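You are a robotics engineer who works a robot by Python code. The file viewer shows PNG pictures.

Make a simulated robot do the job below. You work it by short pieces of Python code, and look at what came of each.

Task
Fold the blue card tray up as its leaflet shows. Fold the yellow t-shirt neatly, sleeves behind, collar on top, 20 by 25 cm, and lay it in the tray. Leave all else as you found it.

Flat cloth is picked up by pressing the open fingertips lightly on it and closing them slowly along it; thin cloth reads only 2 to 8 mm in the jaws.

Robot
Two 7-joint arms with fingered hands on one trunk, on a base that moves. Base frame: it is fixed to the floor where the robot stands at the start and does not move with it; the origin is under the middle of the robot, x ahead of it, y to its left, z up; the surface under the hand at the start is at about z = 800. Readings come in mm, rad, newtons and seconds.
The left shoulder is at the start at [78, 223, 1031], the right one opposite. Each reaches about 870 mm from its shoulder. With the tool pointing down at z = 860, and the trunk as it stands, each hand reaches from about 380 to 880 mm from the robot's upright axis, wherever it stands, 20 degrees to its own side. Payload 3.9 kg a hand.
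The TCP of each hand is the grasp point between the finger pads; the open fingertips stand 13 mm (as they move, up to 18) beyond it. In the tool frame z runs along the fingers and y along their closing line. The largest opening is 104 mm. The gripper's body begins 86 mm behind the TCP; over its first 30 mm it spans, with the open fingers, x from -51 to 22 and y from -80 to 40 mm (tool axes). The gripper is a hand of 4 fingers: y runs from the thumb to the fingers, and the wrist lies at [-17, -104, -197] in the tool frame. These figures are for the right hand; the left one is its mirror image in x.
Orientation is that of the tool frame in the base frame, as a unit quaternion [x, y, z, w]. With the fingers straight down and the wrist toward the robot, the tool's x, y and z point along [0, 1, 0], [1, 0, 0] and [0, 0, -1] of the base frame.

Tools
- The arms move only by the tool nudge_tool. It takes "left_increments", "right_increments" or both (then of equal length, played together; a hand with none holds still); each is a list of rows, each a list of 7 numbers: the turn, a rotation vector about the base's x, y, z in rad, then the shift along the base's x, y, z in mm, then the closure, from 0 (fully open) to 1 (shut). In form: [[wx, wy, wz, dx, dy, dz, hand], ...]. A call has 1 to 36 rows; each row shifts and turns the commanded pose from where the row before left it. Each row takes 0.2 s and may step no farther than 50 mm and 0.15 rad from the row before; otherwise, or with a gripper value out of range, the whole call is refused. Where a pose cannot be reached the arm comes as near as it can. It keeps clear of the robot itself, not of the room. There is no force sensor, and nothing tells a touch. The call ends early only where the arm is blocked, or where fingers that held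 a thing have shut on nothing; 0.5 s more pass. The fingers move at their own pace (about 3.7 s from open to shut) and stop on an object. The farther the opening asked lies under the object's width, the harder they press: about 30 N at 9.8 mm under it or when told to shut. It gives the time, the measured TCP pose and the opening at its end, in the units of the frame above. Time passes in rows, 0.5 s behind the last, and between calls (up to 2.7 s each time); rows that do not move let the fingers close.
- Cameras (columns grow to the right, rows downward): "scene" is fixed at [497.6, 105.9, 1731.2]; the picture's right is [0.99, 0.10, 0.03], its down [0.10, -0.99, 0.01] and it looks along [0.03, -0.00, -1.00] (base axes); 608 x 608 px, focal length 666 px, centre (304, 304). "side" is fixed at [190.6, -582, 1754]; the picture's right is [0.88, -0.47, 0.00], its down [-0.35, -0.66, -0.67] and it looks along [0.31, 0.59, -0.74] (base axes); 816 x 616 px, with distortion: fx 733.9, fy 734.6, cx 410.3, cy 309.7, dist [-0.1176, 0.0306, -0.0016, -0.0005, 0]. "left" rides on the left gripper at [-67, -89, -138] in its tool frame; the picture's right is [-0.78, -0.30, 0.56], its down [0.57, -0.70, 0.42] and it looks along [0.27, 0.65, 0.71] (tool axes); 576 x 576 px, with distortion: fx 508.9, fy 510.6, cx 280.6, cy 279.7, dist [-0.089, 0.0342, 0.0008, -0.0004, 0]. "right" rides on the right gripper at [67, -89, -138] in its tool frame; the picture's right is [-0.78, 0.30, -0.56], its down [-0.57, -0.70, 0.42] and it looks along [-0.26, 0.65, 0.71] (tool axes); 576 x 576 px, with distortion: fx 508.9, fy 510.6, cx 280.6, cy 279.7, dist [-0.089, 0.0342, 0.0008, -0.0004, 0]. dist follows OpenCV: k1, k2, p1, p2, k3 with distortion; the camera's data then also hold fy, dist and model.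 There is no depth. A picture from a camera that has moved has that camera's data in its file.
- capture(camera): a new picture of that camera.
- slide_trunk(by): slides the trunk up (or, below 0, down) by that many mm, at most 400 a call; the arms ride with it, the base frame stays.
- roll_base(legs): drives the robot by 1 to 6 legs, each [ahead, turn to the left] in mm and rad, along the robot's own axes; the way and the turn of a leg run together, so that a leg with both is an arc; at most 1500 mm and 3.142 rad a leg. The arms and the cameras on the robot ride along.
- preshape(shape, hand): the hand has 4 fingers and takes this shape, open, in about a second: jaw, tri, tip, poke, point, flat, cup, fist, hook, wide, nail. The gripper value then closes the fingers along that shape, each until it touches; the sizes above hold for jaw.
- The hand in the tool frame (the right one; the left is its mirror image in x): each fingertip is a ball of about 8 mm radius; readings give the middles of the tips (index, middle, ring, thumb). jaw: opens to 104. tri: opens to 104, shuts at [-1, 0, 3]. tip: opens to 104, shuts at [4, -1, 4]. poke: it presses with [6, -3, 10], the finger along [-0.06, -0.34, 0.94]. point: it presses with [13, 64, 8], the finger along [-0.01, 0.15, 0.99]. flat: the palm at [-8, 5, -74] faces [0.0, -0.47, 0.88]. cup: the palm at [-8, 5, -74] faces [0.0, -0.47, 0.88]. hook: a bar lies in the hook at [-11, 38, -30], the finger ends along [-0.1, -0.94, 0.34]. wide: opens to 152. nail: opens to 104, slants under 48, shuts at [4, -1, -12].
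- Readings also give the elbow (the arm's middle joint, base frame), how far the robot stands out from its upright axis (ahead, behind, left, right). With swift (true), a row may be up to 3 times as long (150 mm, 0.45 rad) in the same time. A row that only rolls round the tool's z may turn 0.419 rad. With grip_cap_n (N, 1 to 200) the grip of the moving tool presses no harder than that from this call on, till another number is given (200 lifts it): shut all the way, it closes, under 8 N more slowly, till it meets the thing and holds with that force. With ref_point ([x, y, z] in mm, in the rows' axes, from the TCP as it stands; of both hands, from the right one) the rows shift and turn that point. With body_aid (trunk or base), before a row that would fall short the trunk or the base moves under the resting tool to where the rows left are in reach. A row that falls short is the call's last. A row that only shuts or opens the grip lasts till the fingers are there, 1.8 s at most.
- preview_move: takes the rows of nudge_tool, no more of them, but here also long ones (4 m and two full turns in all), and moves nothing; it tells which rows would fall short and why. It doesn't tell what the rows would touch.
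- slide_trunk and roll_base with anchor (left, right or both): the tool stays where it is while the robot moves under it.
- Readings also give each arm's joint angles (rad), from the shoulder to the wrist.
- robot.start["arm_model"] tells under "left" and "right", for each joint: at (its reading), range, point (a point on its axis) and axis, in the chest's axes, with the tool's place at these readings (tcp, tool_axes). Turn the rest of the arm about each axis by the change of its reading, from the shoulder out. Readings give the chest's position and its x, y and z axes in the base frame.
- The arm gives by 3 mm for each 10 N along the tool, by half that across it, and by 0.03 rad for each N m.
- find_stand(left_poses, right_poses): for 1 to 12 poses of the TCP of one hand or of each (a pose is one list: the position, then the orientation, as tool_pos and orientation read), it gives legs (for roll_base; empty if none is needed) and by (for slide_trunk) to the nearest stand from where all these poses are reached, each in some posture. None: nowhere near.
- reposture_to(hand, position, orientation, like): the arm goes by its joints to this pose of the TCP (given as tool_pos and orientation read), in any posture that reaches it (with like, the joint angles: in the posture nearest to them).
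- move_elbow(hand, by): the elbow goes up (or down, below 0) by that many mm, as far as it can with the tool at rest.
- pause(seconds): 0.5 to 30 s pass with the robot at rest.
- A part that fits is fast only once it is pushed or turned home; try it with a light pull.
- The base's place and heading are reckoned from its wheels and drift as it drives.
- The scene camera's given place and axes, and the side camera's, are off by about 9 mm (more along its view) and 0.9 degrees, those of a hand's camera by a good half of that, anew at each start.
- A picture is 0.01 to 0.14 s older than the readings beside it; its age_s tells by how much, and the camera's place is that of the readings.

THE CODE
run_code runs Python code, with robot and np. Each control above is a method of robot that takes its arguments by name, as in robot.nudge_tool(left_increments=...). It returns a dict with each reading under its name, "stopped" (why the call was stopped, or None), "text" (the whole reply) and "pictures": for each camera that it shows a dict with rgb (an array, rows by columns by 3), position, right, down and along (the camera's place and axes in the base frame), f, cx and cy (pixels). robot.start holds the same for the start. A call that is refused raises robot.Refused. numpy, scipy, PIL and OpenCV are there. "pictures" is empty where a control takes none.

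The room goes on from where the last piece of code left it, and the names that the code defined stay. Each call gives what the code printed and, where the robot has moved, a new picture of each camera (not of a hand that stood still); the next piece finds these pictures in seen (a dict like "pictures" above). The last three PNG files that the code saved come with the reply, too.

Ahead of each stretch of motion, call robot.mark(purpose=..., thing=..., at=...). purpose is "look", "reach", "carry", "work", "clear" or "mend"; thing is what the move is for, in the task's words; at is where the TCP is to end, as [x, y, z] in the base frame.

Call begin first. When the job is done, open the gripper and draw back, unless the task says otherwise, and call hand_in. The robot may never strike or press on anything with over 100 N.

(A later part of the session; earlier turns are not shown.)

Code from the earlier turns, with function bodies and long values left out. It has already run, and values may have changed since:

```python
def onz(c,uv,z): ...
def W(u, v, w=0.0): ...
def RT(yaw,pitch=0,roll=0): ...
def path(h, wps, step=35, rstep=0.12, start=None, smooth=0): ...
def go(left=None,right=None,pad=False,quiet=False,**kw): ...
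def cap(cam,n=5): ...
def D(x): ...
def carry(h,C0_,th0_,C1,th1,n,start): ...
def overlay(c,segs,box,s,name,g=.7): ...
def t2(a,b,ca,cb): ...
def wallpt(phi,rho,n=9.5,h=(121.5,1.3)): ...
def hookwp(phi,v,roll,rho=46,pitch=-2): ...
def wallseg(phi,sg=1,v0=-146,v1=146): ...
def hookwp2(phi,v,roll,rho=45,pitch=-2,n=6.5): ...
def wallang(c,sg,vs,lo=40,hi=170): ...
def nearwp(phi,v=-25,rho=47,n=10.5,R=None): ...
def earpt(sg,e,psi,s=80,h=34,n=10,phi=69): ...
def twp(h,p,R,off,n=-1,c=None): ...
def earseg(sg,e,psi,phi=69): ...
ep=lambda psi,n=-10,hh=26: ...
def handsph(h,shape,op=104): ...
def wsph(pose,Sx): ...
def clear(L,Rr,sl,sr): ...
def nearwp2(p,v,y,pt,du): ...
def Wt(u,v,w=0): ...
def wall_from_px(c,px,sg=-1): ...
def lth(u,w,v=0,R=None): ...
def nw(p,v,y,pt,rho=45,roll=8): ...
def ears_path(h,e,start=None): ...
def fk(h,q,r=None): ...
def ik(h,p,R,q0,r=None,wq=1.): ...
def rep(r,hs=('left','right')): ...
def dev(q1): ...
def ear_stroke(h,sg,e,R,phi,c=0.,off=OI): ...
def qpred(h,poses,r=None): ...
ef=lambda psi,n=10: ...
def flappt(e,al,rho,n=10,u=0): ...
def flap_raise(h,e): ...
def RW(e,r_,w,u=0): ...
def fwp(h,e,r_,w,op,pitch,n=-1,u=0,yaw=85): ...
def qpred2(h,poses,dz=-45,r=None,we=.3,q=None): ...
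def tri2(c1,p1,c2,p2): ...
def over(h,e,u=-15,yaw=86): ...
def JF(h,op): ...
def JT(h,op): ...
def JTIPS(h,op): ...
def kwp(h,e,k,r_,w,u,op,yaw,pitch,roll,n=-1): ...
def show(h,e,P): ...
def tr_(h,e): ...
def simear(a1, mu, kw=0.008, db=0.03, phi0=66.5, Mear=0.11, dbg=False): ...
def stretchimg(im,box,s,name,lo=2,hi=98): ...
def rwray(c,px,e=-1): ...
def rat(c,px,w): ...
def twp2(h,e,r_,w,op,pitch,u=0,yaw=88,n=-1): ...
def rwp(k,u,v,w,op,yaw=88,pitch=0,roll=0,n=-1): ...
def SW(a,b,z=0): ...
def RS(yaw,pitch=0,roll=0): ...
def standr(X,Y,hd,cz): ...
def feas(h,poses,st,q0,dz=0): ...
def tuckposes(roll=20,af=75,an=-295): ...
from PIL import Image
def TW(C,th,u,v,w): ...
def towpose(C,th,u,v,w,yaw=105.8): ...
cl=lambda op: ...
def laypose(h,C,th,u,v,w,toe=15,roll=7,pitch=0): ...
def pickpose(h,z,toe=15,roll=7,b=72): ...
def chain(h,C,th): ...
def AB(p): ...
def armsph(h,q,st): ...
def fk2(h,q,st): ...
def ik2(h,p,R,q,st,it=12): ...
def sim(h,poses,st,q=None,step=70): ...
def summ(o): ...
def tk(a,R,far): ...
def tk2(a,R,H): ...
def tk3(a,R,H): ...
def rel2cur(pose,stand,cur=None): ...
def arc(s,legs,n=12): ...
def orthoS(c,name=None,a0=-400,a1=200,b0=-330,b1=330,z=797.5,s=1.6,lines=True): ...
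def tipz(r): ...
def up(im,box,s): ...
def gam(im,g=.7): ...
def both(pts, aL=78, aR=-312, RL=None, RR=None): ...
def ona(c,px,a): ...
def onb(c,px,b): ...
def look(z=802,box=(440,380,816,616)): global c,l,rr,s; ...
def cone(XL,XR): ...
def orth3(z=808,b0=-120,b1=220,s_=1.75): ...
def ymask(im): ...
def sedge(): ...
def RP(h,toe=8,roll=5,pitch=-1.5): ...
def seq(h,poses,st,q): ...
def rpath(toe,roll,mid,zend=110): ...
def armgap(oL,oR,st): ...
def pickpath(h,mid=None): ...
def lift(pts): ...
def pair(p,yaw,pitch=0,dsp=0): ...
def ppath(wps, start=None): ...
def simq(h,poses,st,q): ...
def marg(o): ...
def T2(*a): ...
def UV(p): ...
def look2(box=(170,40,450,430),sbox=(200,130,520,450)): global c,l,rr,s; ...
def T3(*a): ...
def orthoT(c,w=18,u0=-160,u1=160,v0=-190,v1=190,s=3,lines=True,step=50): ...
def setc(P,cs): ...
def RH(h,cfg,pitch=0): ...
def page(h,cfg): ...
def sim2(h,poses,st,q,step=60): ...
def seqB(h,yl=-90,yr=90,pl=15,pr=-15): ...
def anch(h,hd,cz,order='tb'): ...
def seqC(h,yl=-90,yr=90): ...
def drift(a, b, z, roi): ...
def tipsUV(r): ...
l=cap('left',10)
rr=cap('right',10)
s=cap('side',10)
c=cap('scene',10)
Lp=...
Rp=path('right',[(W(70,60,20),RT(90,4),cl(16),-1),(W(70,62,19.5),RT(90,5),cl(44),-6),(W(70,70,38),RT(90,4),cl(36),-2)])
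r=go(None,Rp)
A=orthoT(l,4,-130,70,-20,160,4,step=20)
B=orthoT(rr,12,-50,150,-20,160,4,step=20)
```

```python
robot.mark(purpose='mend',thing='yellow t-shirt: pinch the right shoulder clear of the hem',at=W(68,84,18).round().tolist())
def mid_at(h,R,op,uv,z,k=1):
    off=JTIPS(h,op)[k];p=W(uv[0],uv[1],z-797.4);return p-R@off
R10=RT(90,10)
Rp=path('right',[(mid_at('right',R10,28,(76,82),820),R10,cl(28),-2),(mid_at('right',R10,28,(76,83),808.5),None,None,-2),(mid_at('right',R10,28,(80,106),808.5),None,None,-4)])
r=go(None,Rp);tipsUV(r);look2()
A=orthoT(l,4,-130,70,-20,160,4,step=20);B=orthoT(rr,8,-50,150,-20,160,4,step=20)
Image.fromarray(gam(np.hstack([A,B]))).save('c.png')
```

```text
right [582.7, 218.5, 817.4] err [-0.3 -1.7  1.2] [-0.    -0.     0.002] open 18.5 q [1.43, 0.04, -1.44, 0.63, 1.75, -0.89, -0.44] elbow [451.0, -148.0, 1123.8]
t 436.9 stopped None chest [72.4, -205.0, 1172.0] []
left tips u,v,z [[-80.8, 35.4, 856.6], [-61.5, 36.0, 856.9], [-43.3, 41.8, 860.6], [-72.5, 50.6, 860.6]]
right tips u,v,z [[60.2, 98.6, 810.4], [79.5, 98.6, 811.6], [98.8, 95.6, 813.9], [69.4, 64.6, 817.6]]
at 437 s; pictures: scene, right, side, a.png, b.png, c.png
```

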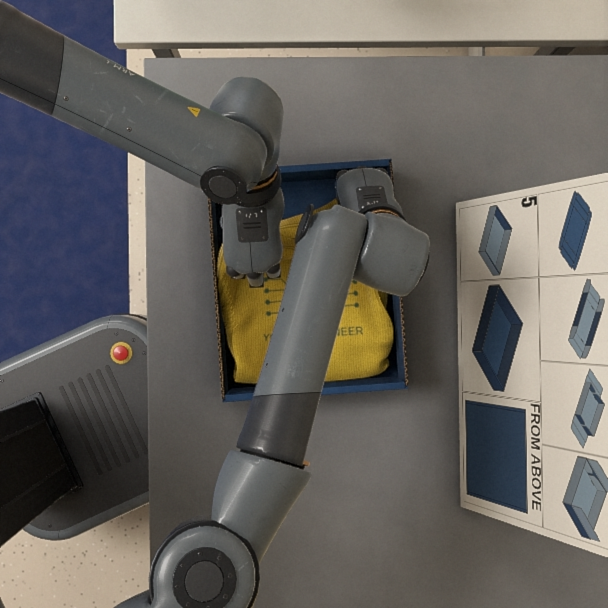

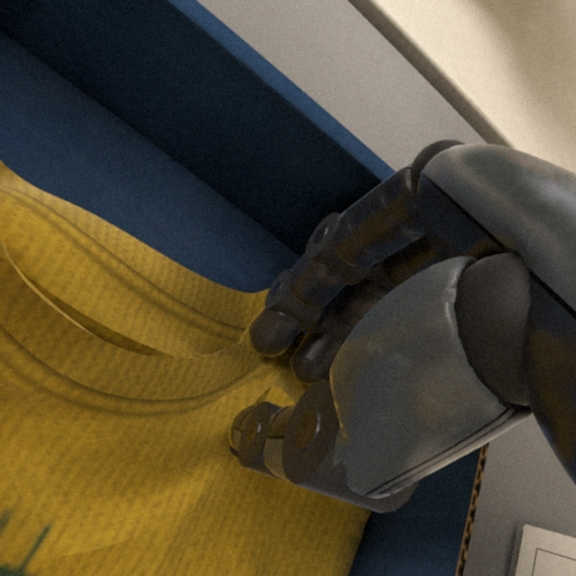

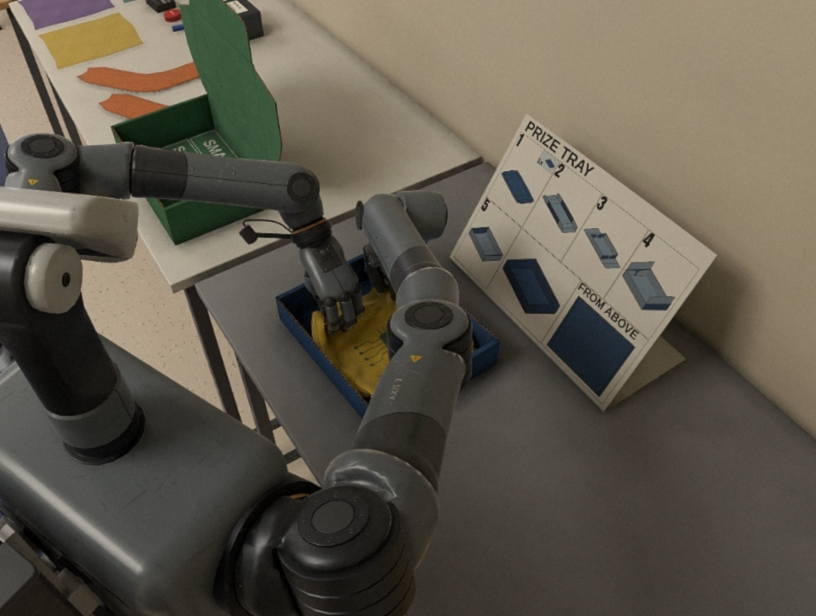

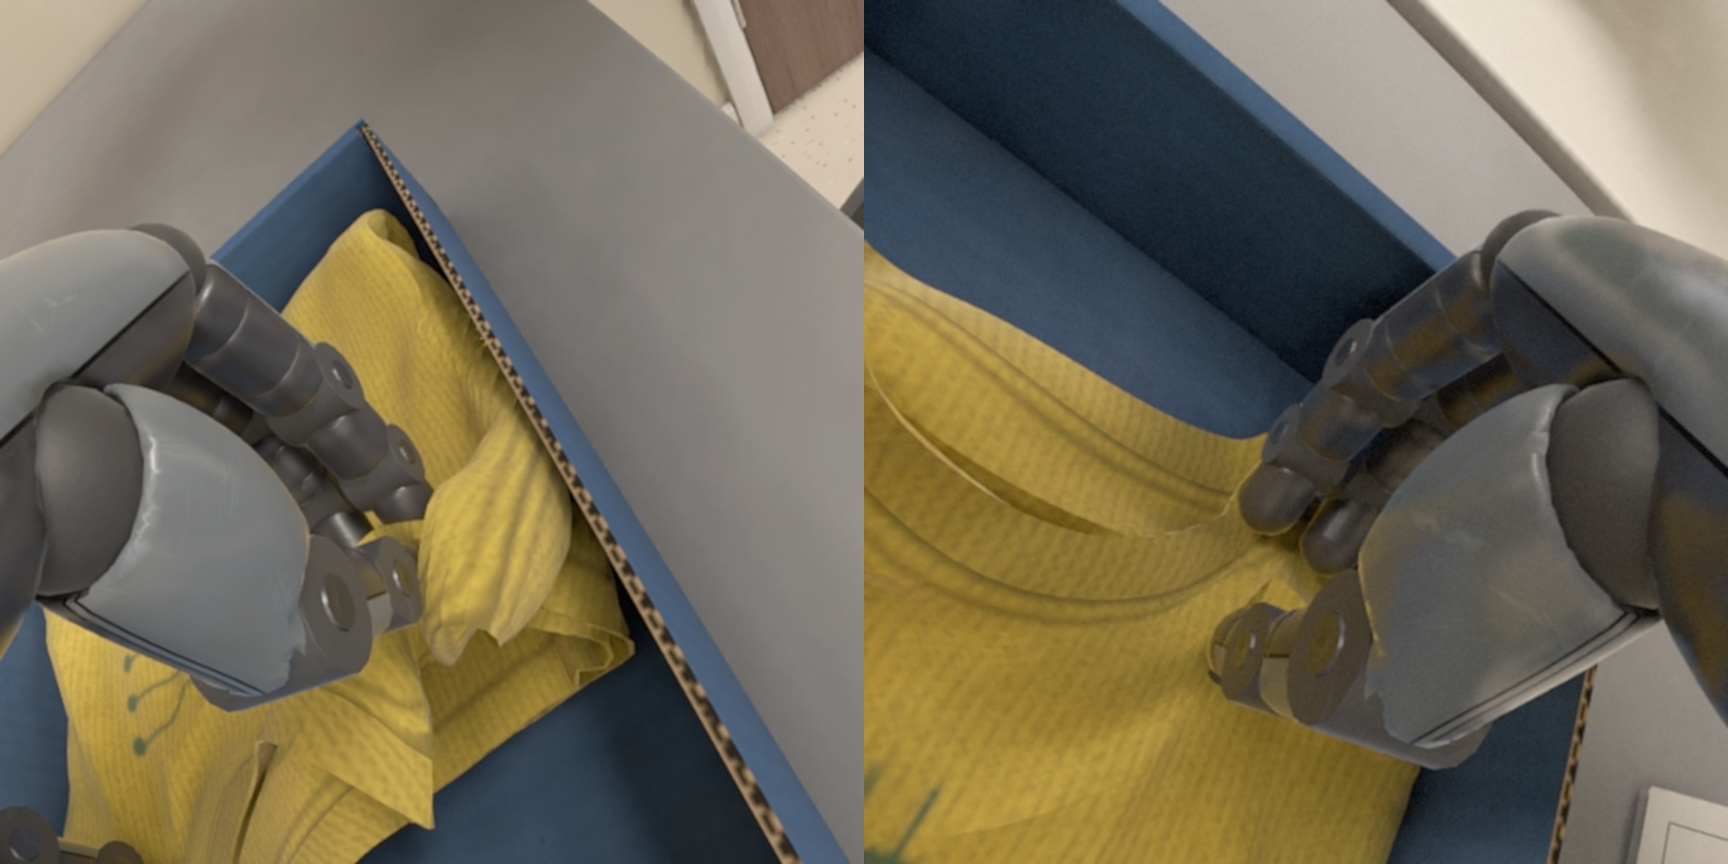

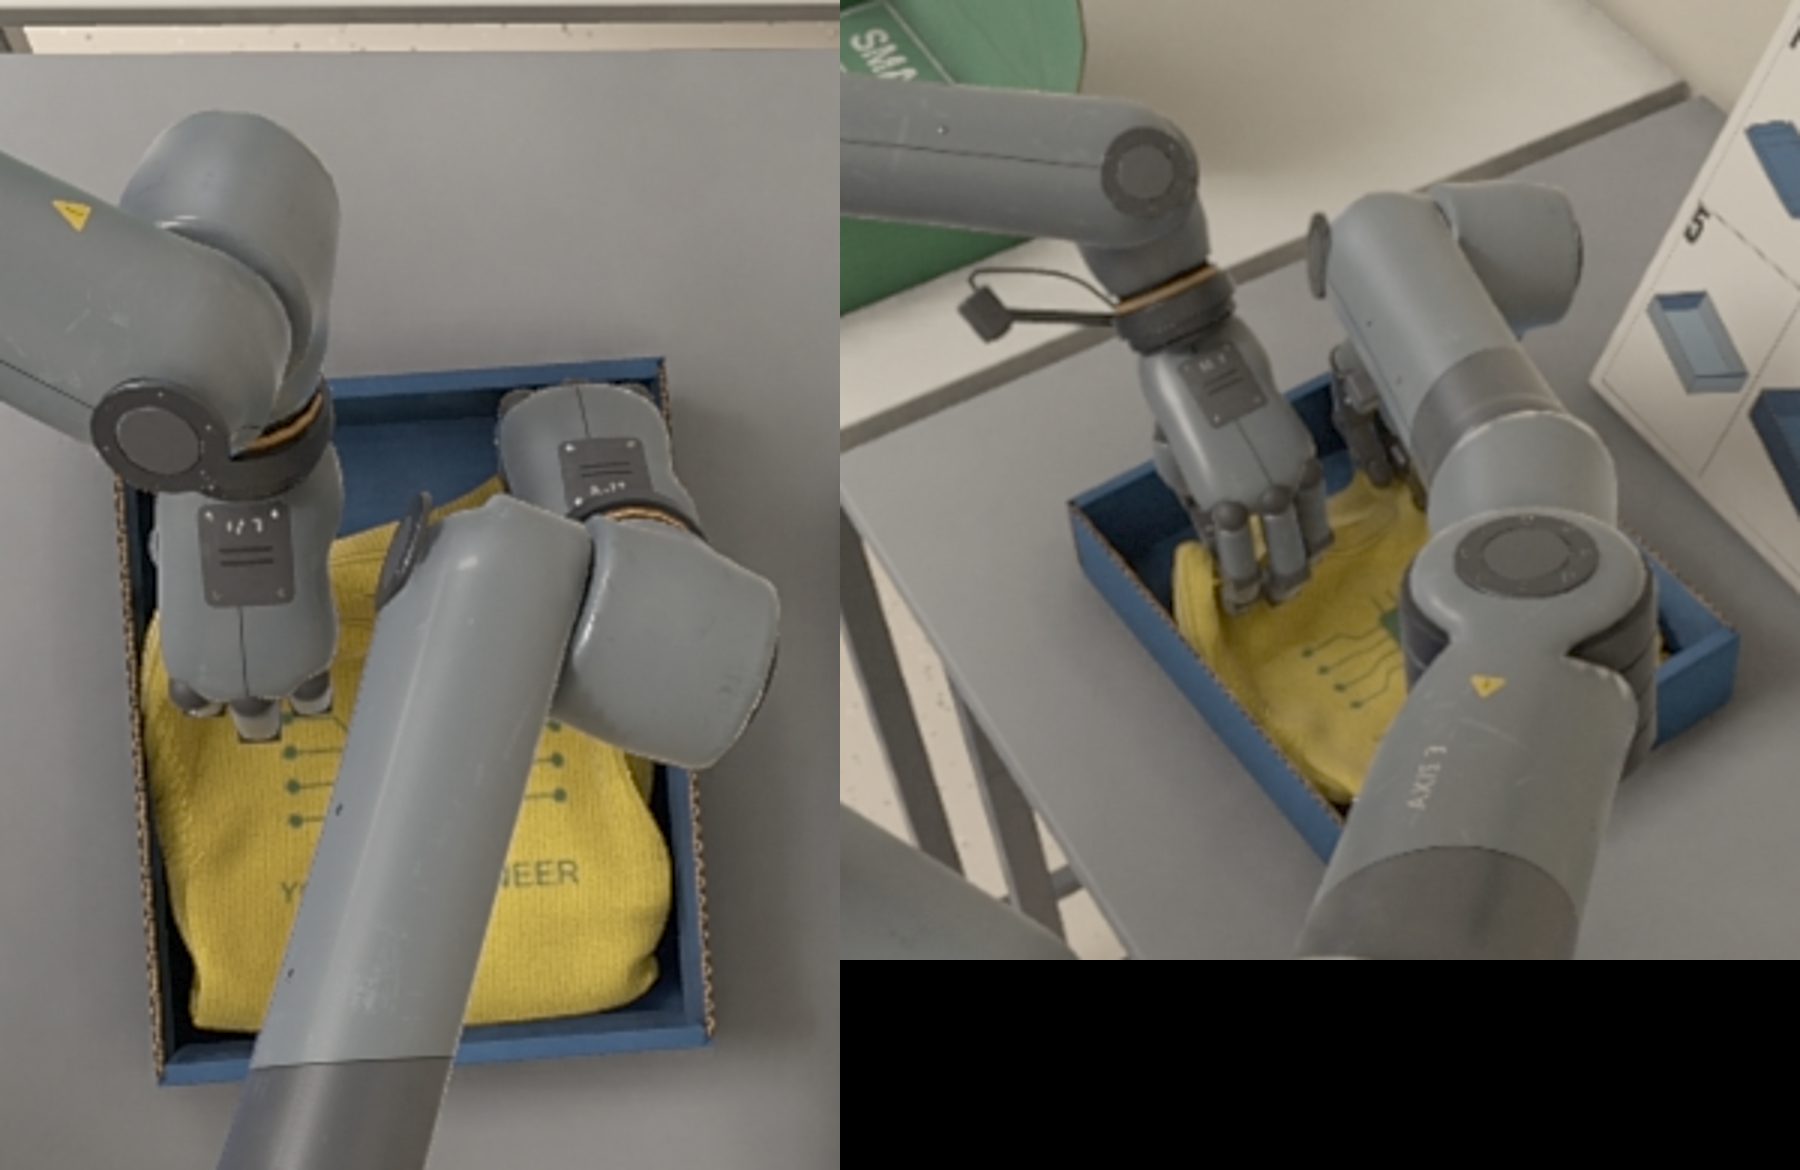

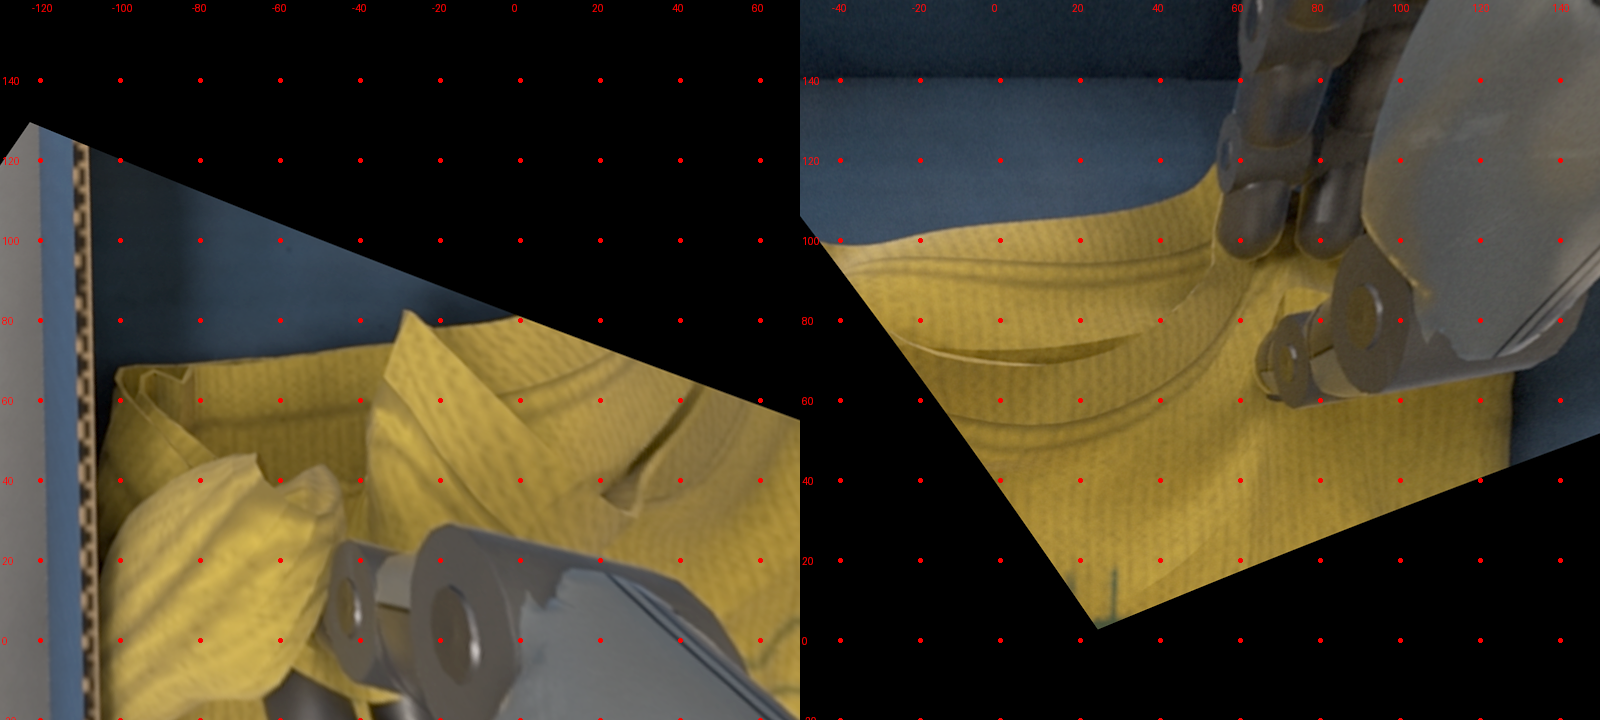

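```python
robot.mark(purpose='mend',thing='yellow t-shirt: pinch the top layer of the right shoulder',at=W(70,49,21).round().tolist())
Rl=RT(90,-1.5)
Rp=path('right',[(W(68,80,36),RT(90,6),cl(30),-2),(W(70,56,40),RT(90,0),cl(40),-2),(W(70,49,29),Rl,cl(40),-1),(W(70,49,20.5),Rl,cl(40),-2)],smooth=0)
r=go(None,Rp);tipsUV(r);look2()
A=orthoT(l,4,-130,70,-20,160,4,step=20);B=orthoT(rr,12,-50,150,-20,160,4,step=20)
Image.fromarray(gam(np.hstack([A,B]))).save('c.png')
```

```text
right [588.3, 183.7, 820.2] err [-0.1 -0.4  2.3] [0.004 0.001 0.002] open 40.0 q [1.35, 0.42, -1.51, 1.19, 1.7, -0.6, -0.29] elbow [516.9, -239.9, 1131.2]
t 438.9 stopped None chest [72.5, -205.0, 1172.0] []
left tips u,v,z [[-80.7, 35.6, 856.3], [-61.4, 36.2, 856.6], [-43.2, 42.0, 860.3], [-72.3, 50.8, 860.3]]
right tips u,v,z [[60.3, 75.8, 817.4], [81.0, 76.8, 817.4], [101.8, 75.5, 820.5], [69.6, 19.3, 815.9]]
at 439 s; pictures: scene, right, side, a.png, b.png, c.png
```

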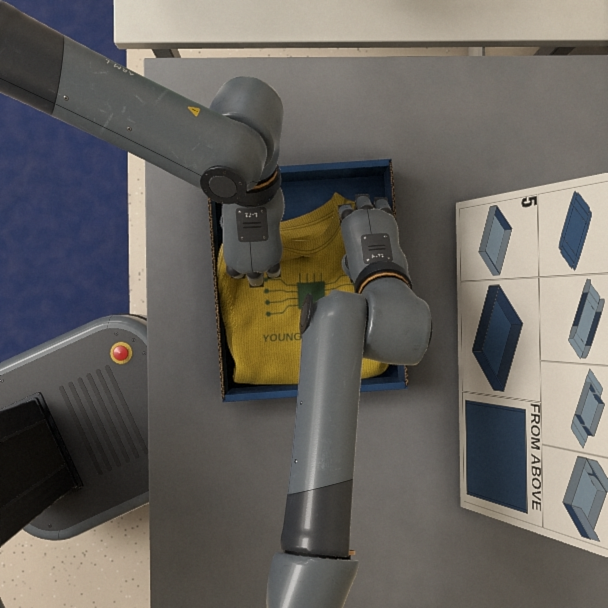

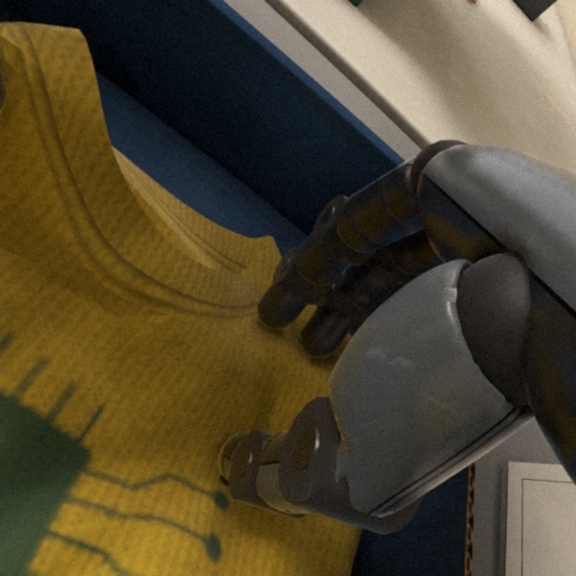

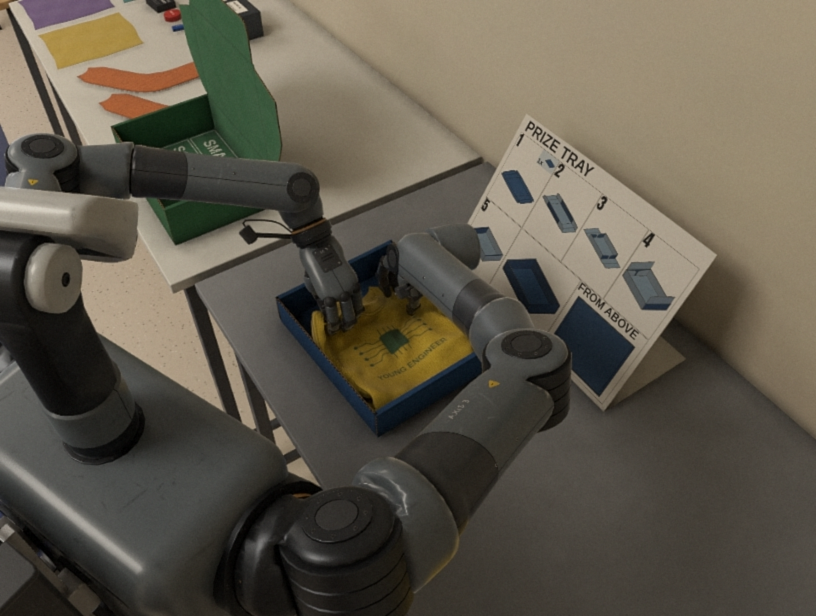

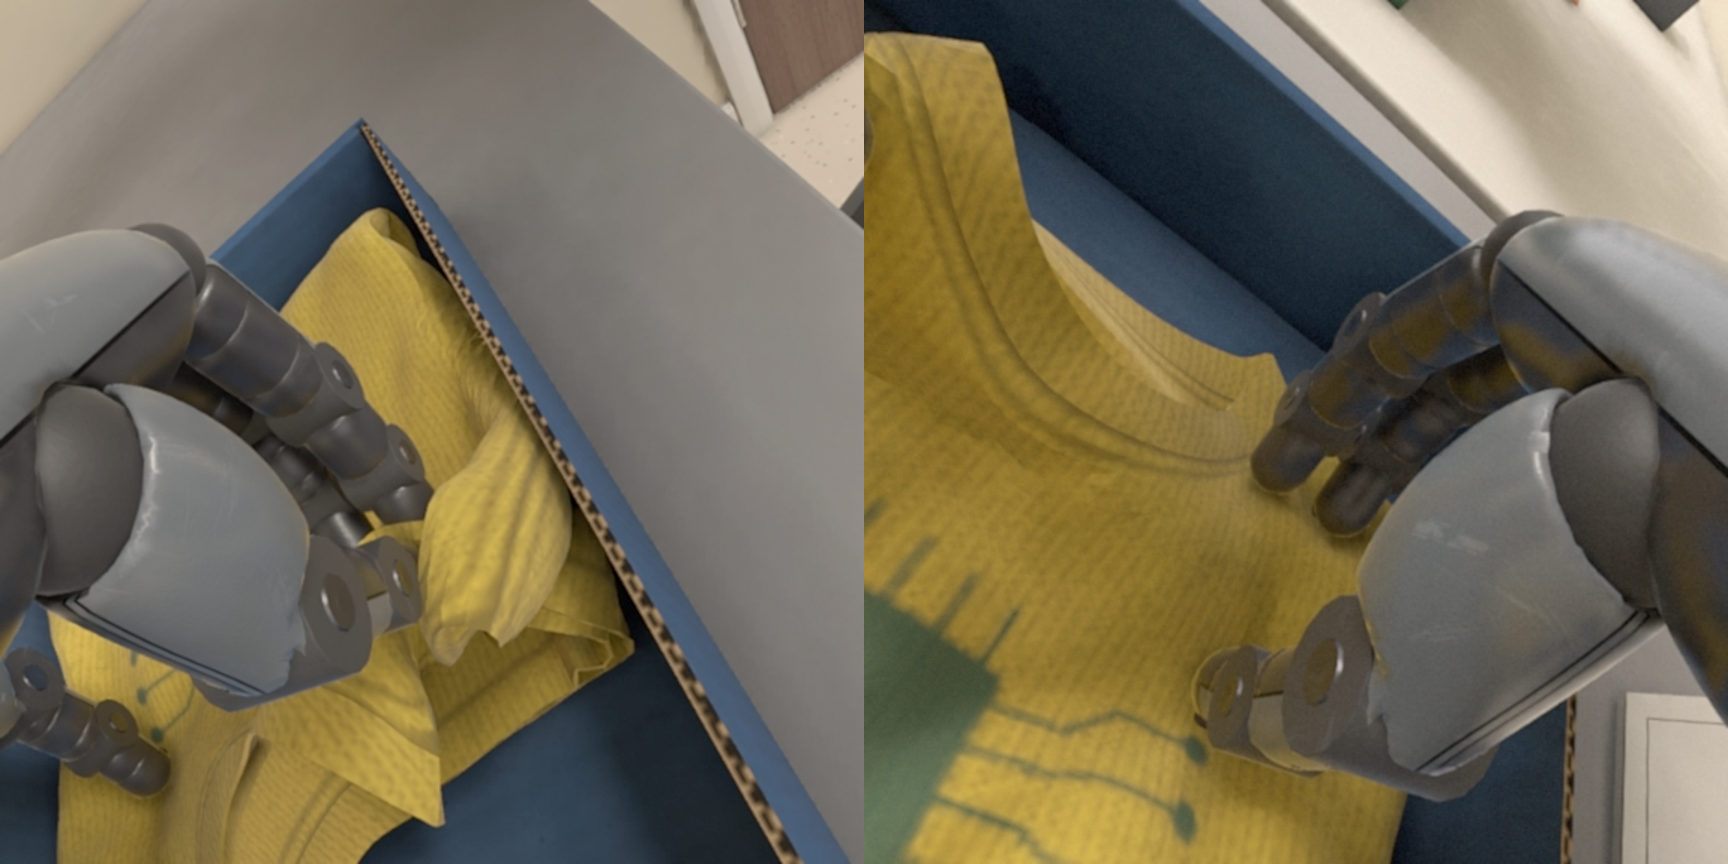

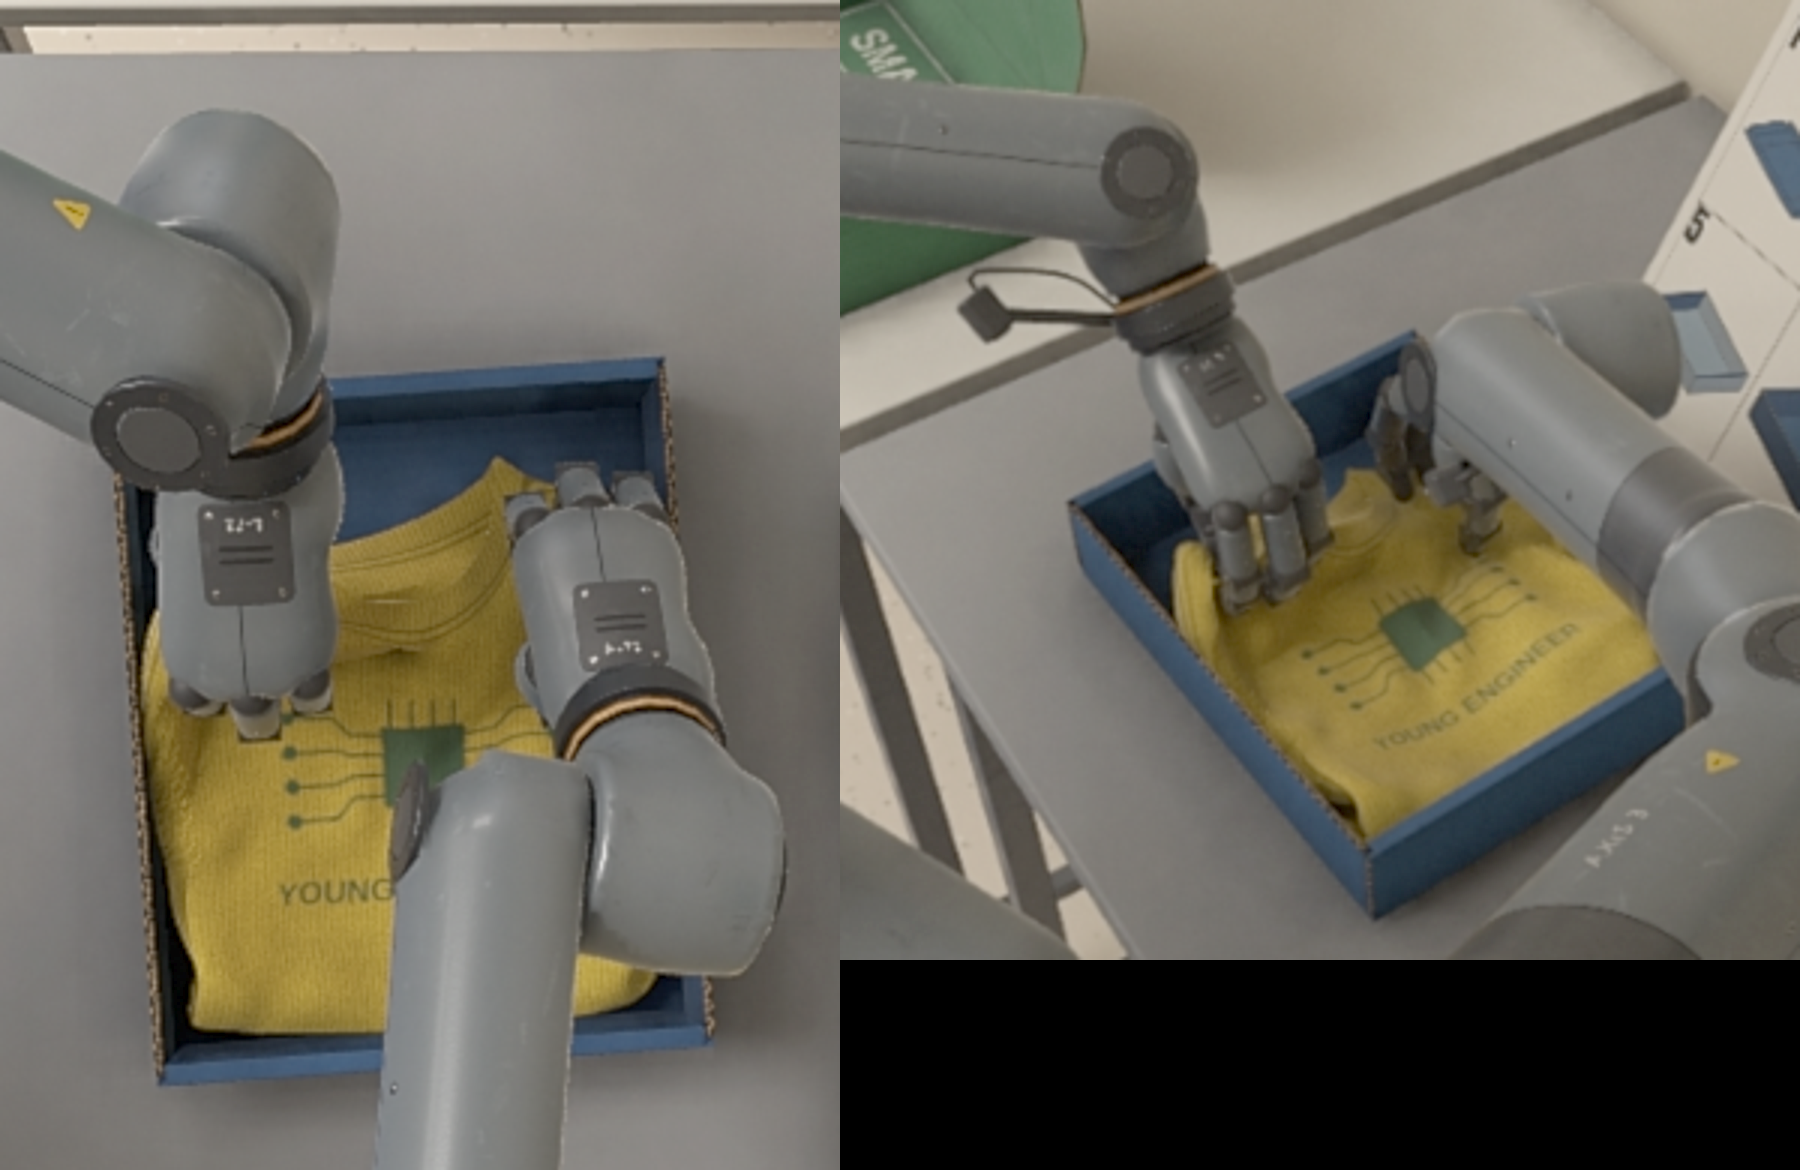

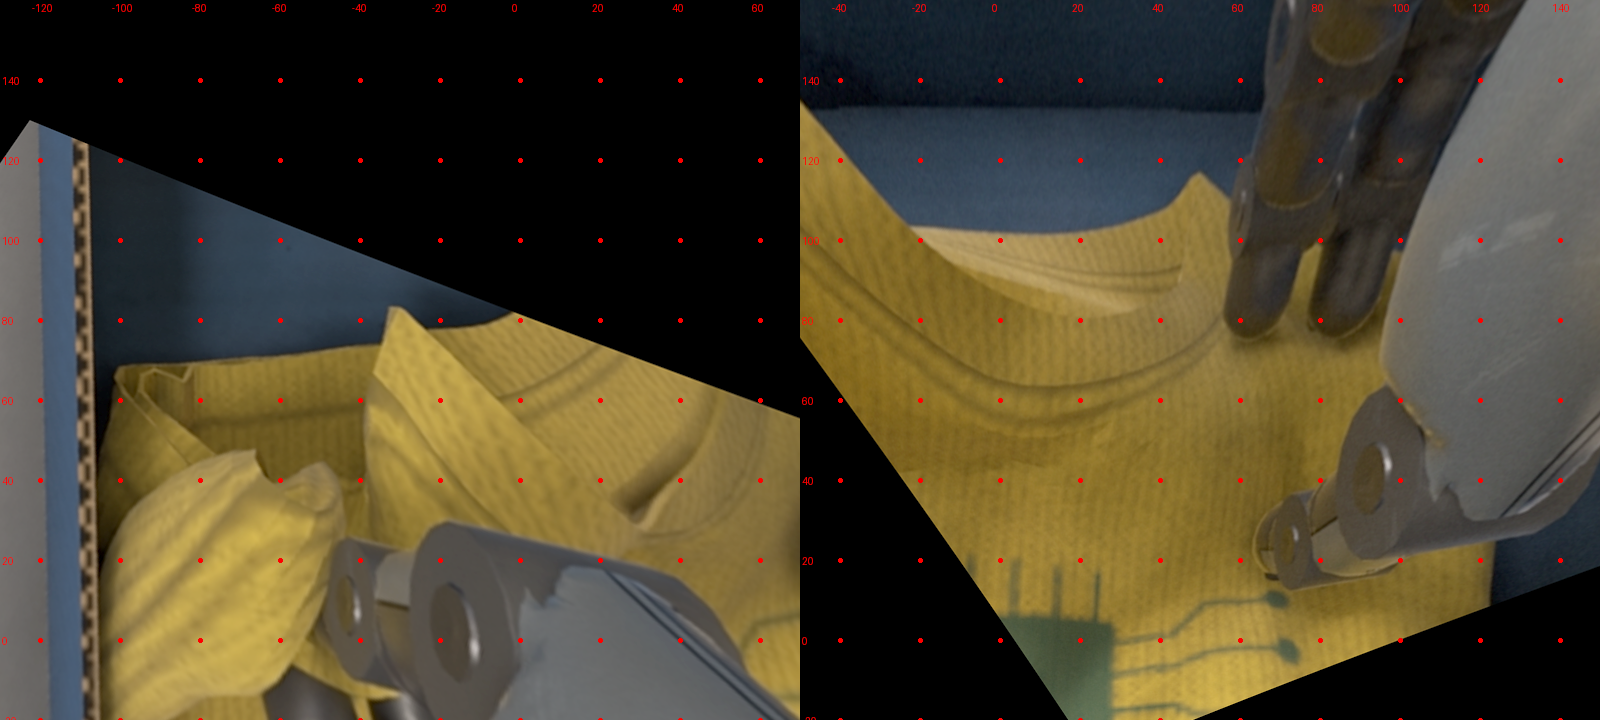

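```python
Rl=RT(90,1)
Rp=path('right',[(W(70,49,19.5),Rl,None,-1),(W(70,47,20.5),Rl,1,-10),(None,None,None,-2)])
r=go(None,Rp);tipsUV(r);look2()
```

```text
right [588.6, 182.4, 819.0] err [-0.   0.3  1.1] [0.005 0.002 0.002] open 15.3 q [1.38, 0.4, -1.54, 1.16, 1.73, -0.62, -0.29] elbow [514.9, -232.1, 1137.0]
t 442.1 stopped None chest [72.6, -204.8, 1172.1] []
left tips u,v,z [[-80.6, 35.8, 856.2], [-61.3, 36.4, 856.5], [-43.1, 42.2, 860.2], [-72.2, 50.9, 860.2]]
right tips u,v,z [[61.5, 60.3, 816.5], [81.2, 62.7, 815.7], [100.8, 58.0, 817.2], [68.8, 39.5, 818.2]]
at 442 s; pictures: scene, right, side, a.png, b.png
```

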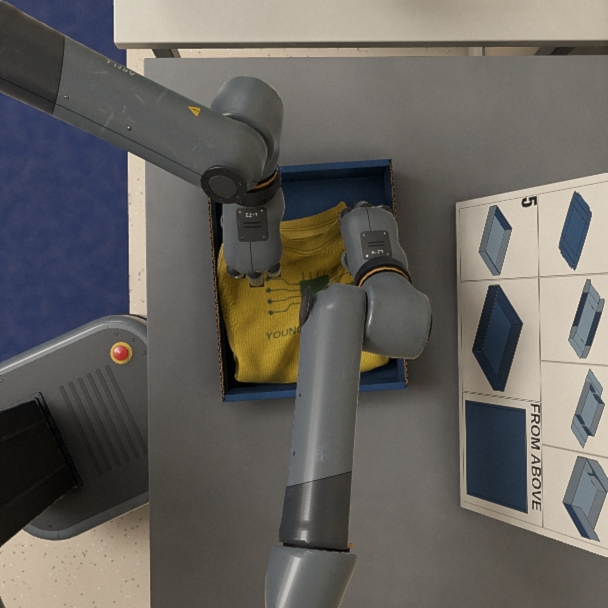

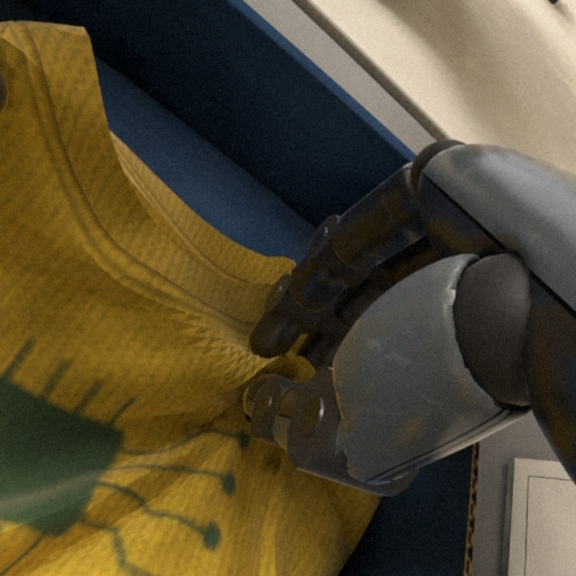

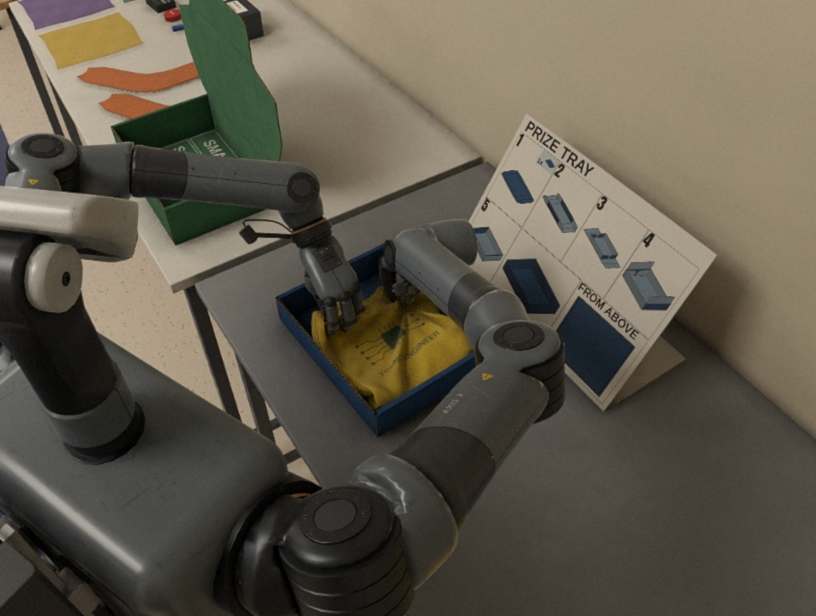

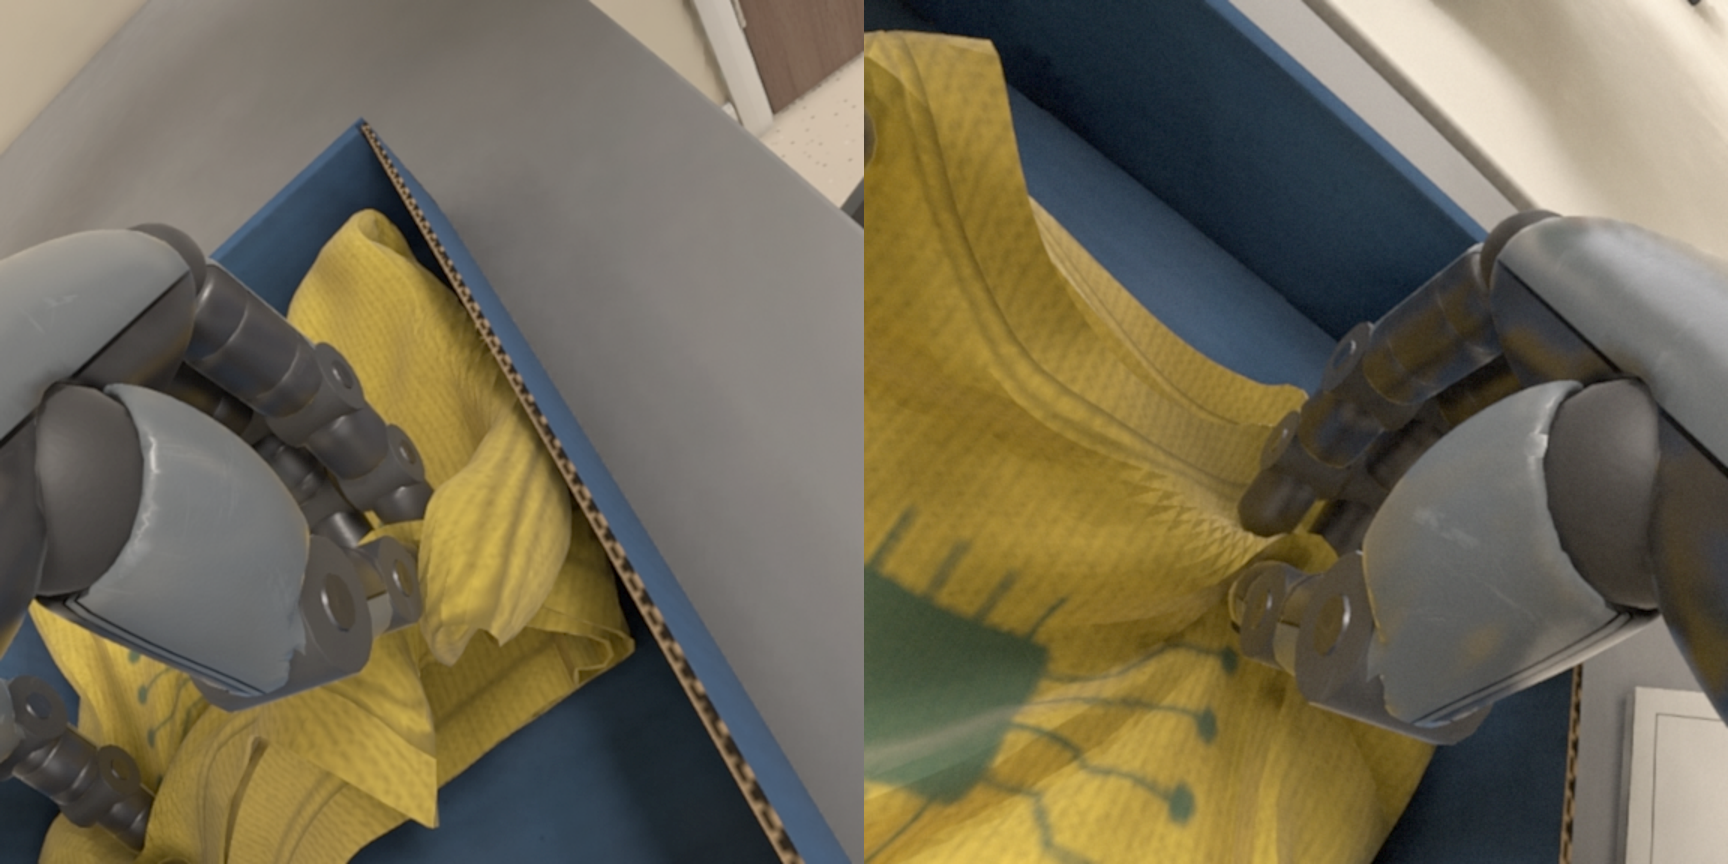

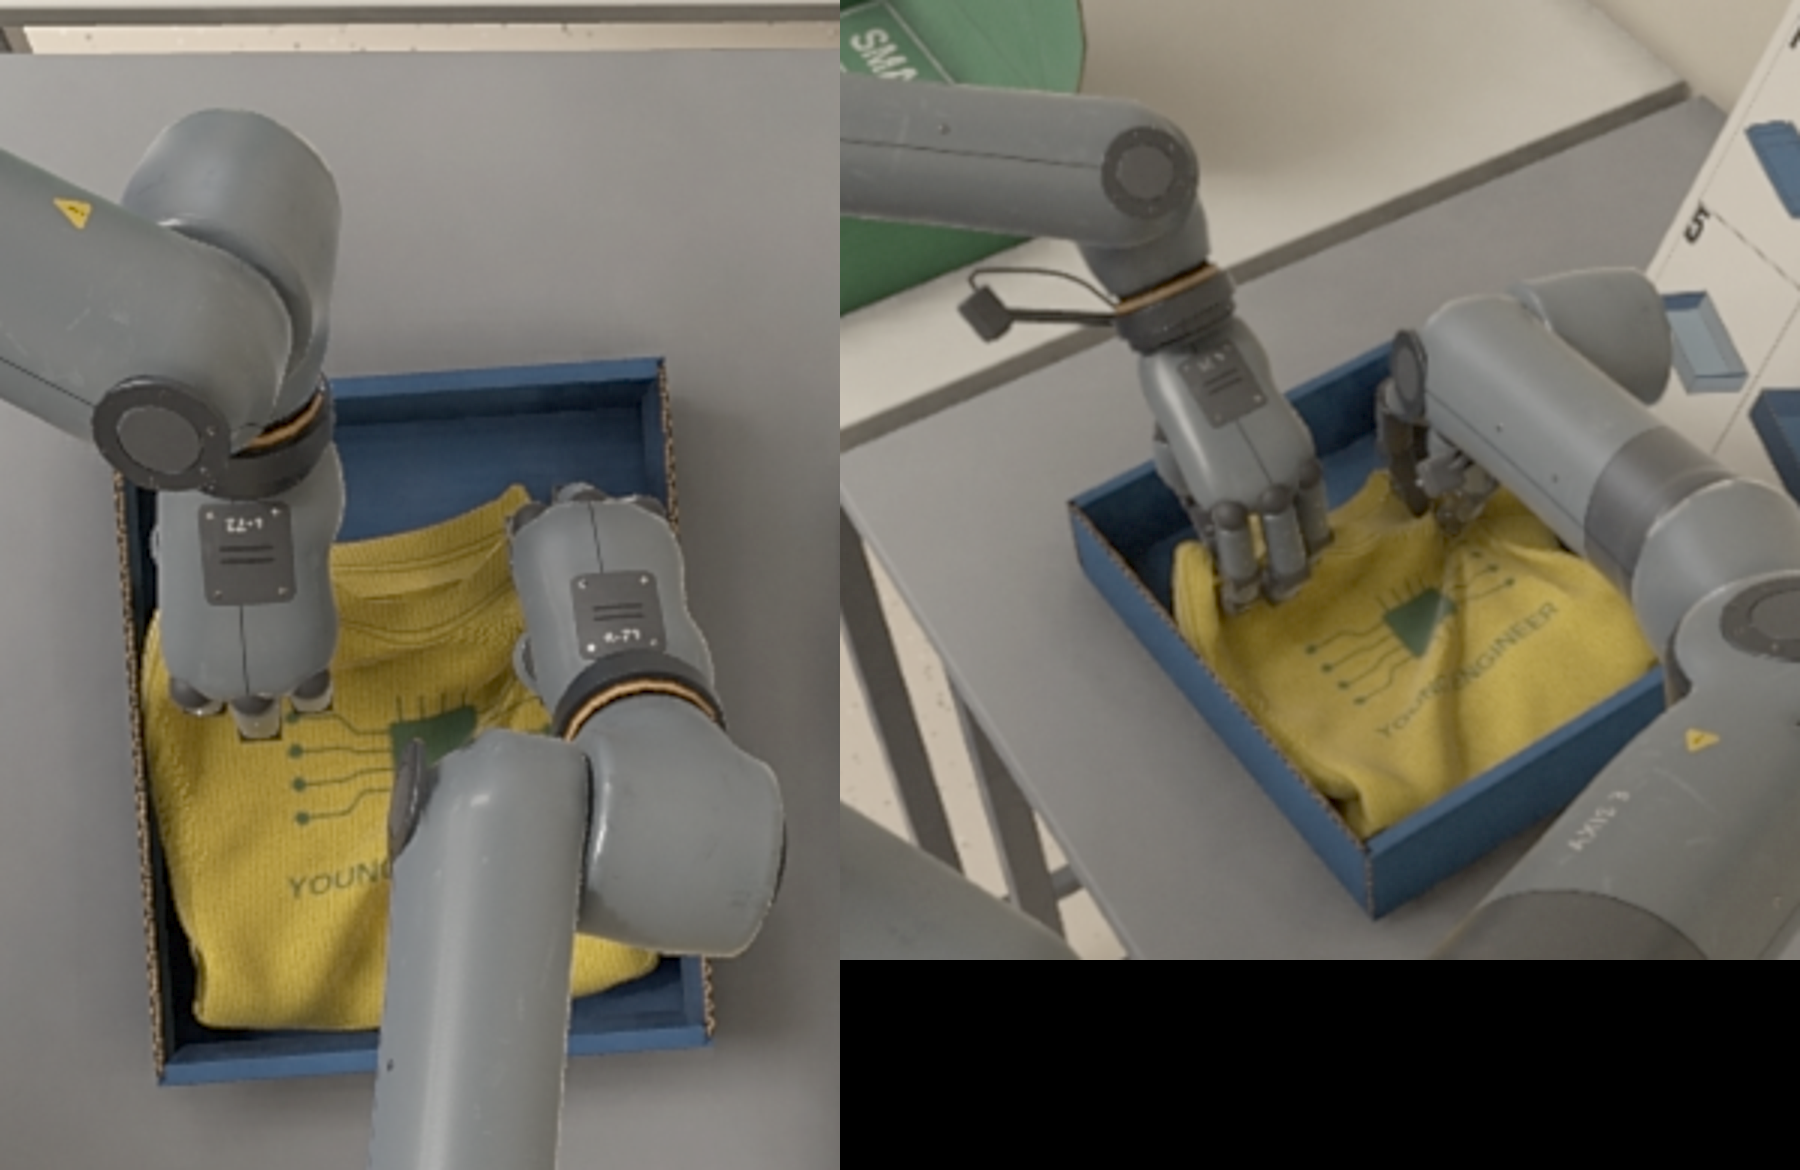

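```python
robot.mark(purpose='mend',thing='yellow t-shirt: turn its top half back over the near wall',at=W(70,22,85).round().tolist())
Rp=path('right',[(W(70,44,40),RT(90,1),None,-2),(W(72,22,85),RT(90,0),None,-3)])
Lp=path('left',[(W(-72,46,68),RT(-90,-2),None,-2),(W(-75,34,95),RT(-90,0),None,-3)])
r=go(Lp,Rp);tipsUV(r);look2()
```

```text
left [445.3, 149.4, 892.8] err [-1.2 -1.   0.4] [-0.002 -0.002  0.002] open 4.1 q [1.3, 1.2, -1.39, 1.84, 2.21, -1.07, -1.26] elbow [119.0, 312.0, 1200.9]
right [593.6, 156.4, 882.5] err [-0.3 -1.2  0.1] [-0.006 -0.     0.002] open 10.1 q [1.45, 0.59, -1.51, 1.39, 1.71, -0.68, -0.2] elbow [534.0, -272.0, 1174.0]
t 443.7 stopped None chest [73.0, -204.8, 1172.0] []
left tips u,v,z [[-84.8, 21.8, 888.6], [-65.5, 22.5, 888.9], [-47.4, 28.1, 892.9], [-76.5, 36.9, 893.1]]
right tips u,v,z [[63.3, 31.9, 879.9], [83.4, 32.2, 879.4], [101.2, 28.4, 881.6], [70.6, 14.1, 881.5]]
at 444 s; pictures: scene, right, left, side, a.png, b.png
```

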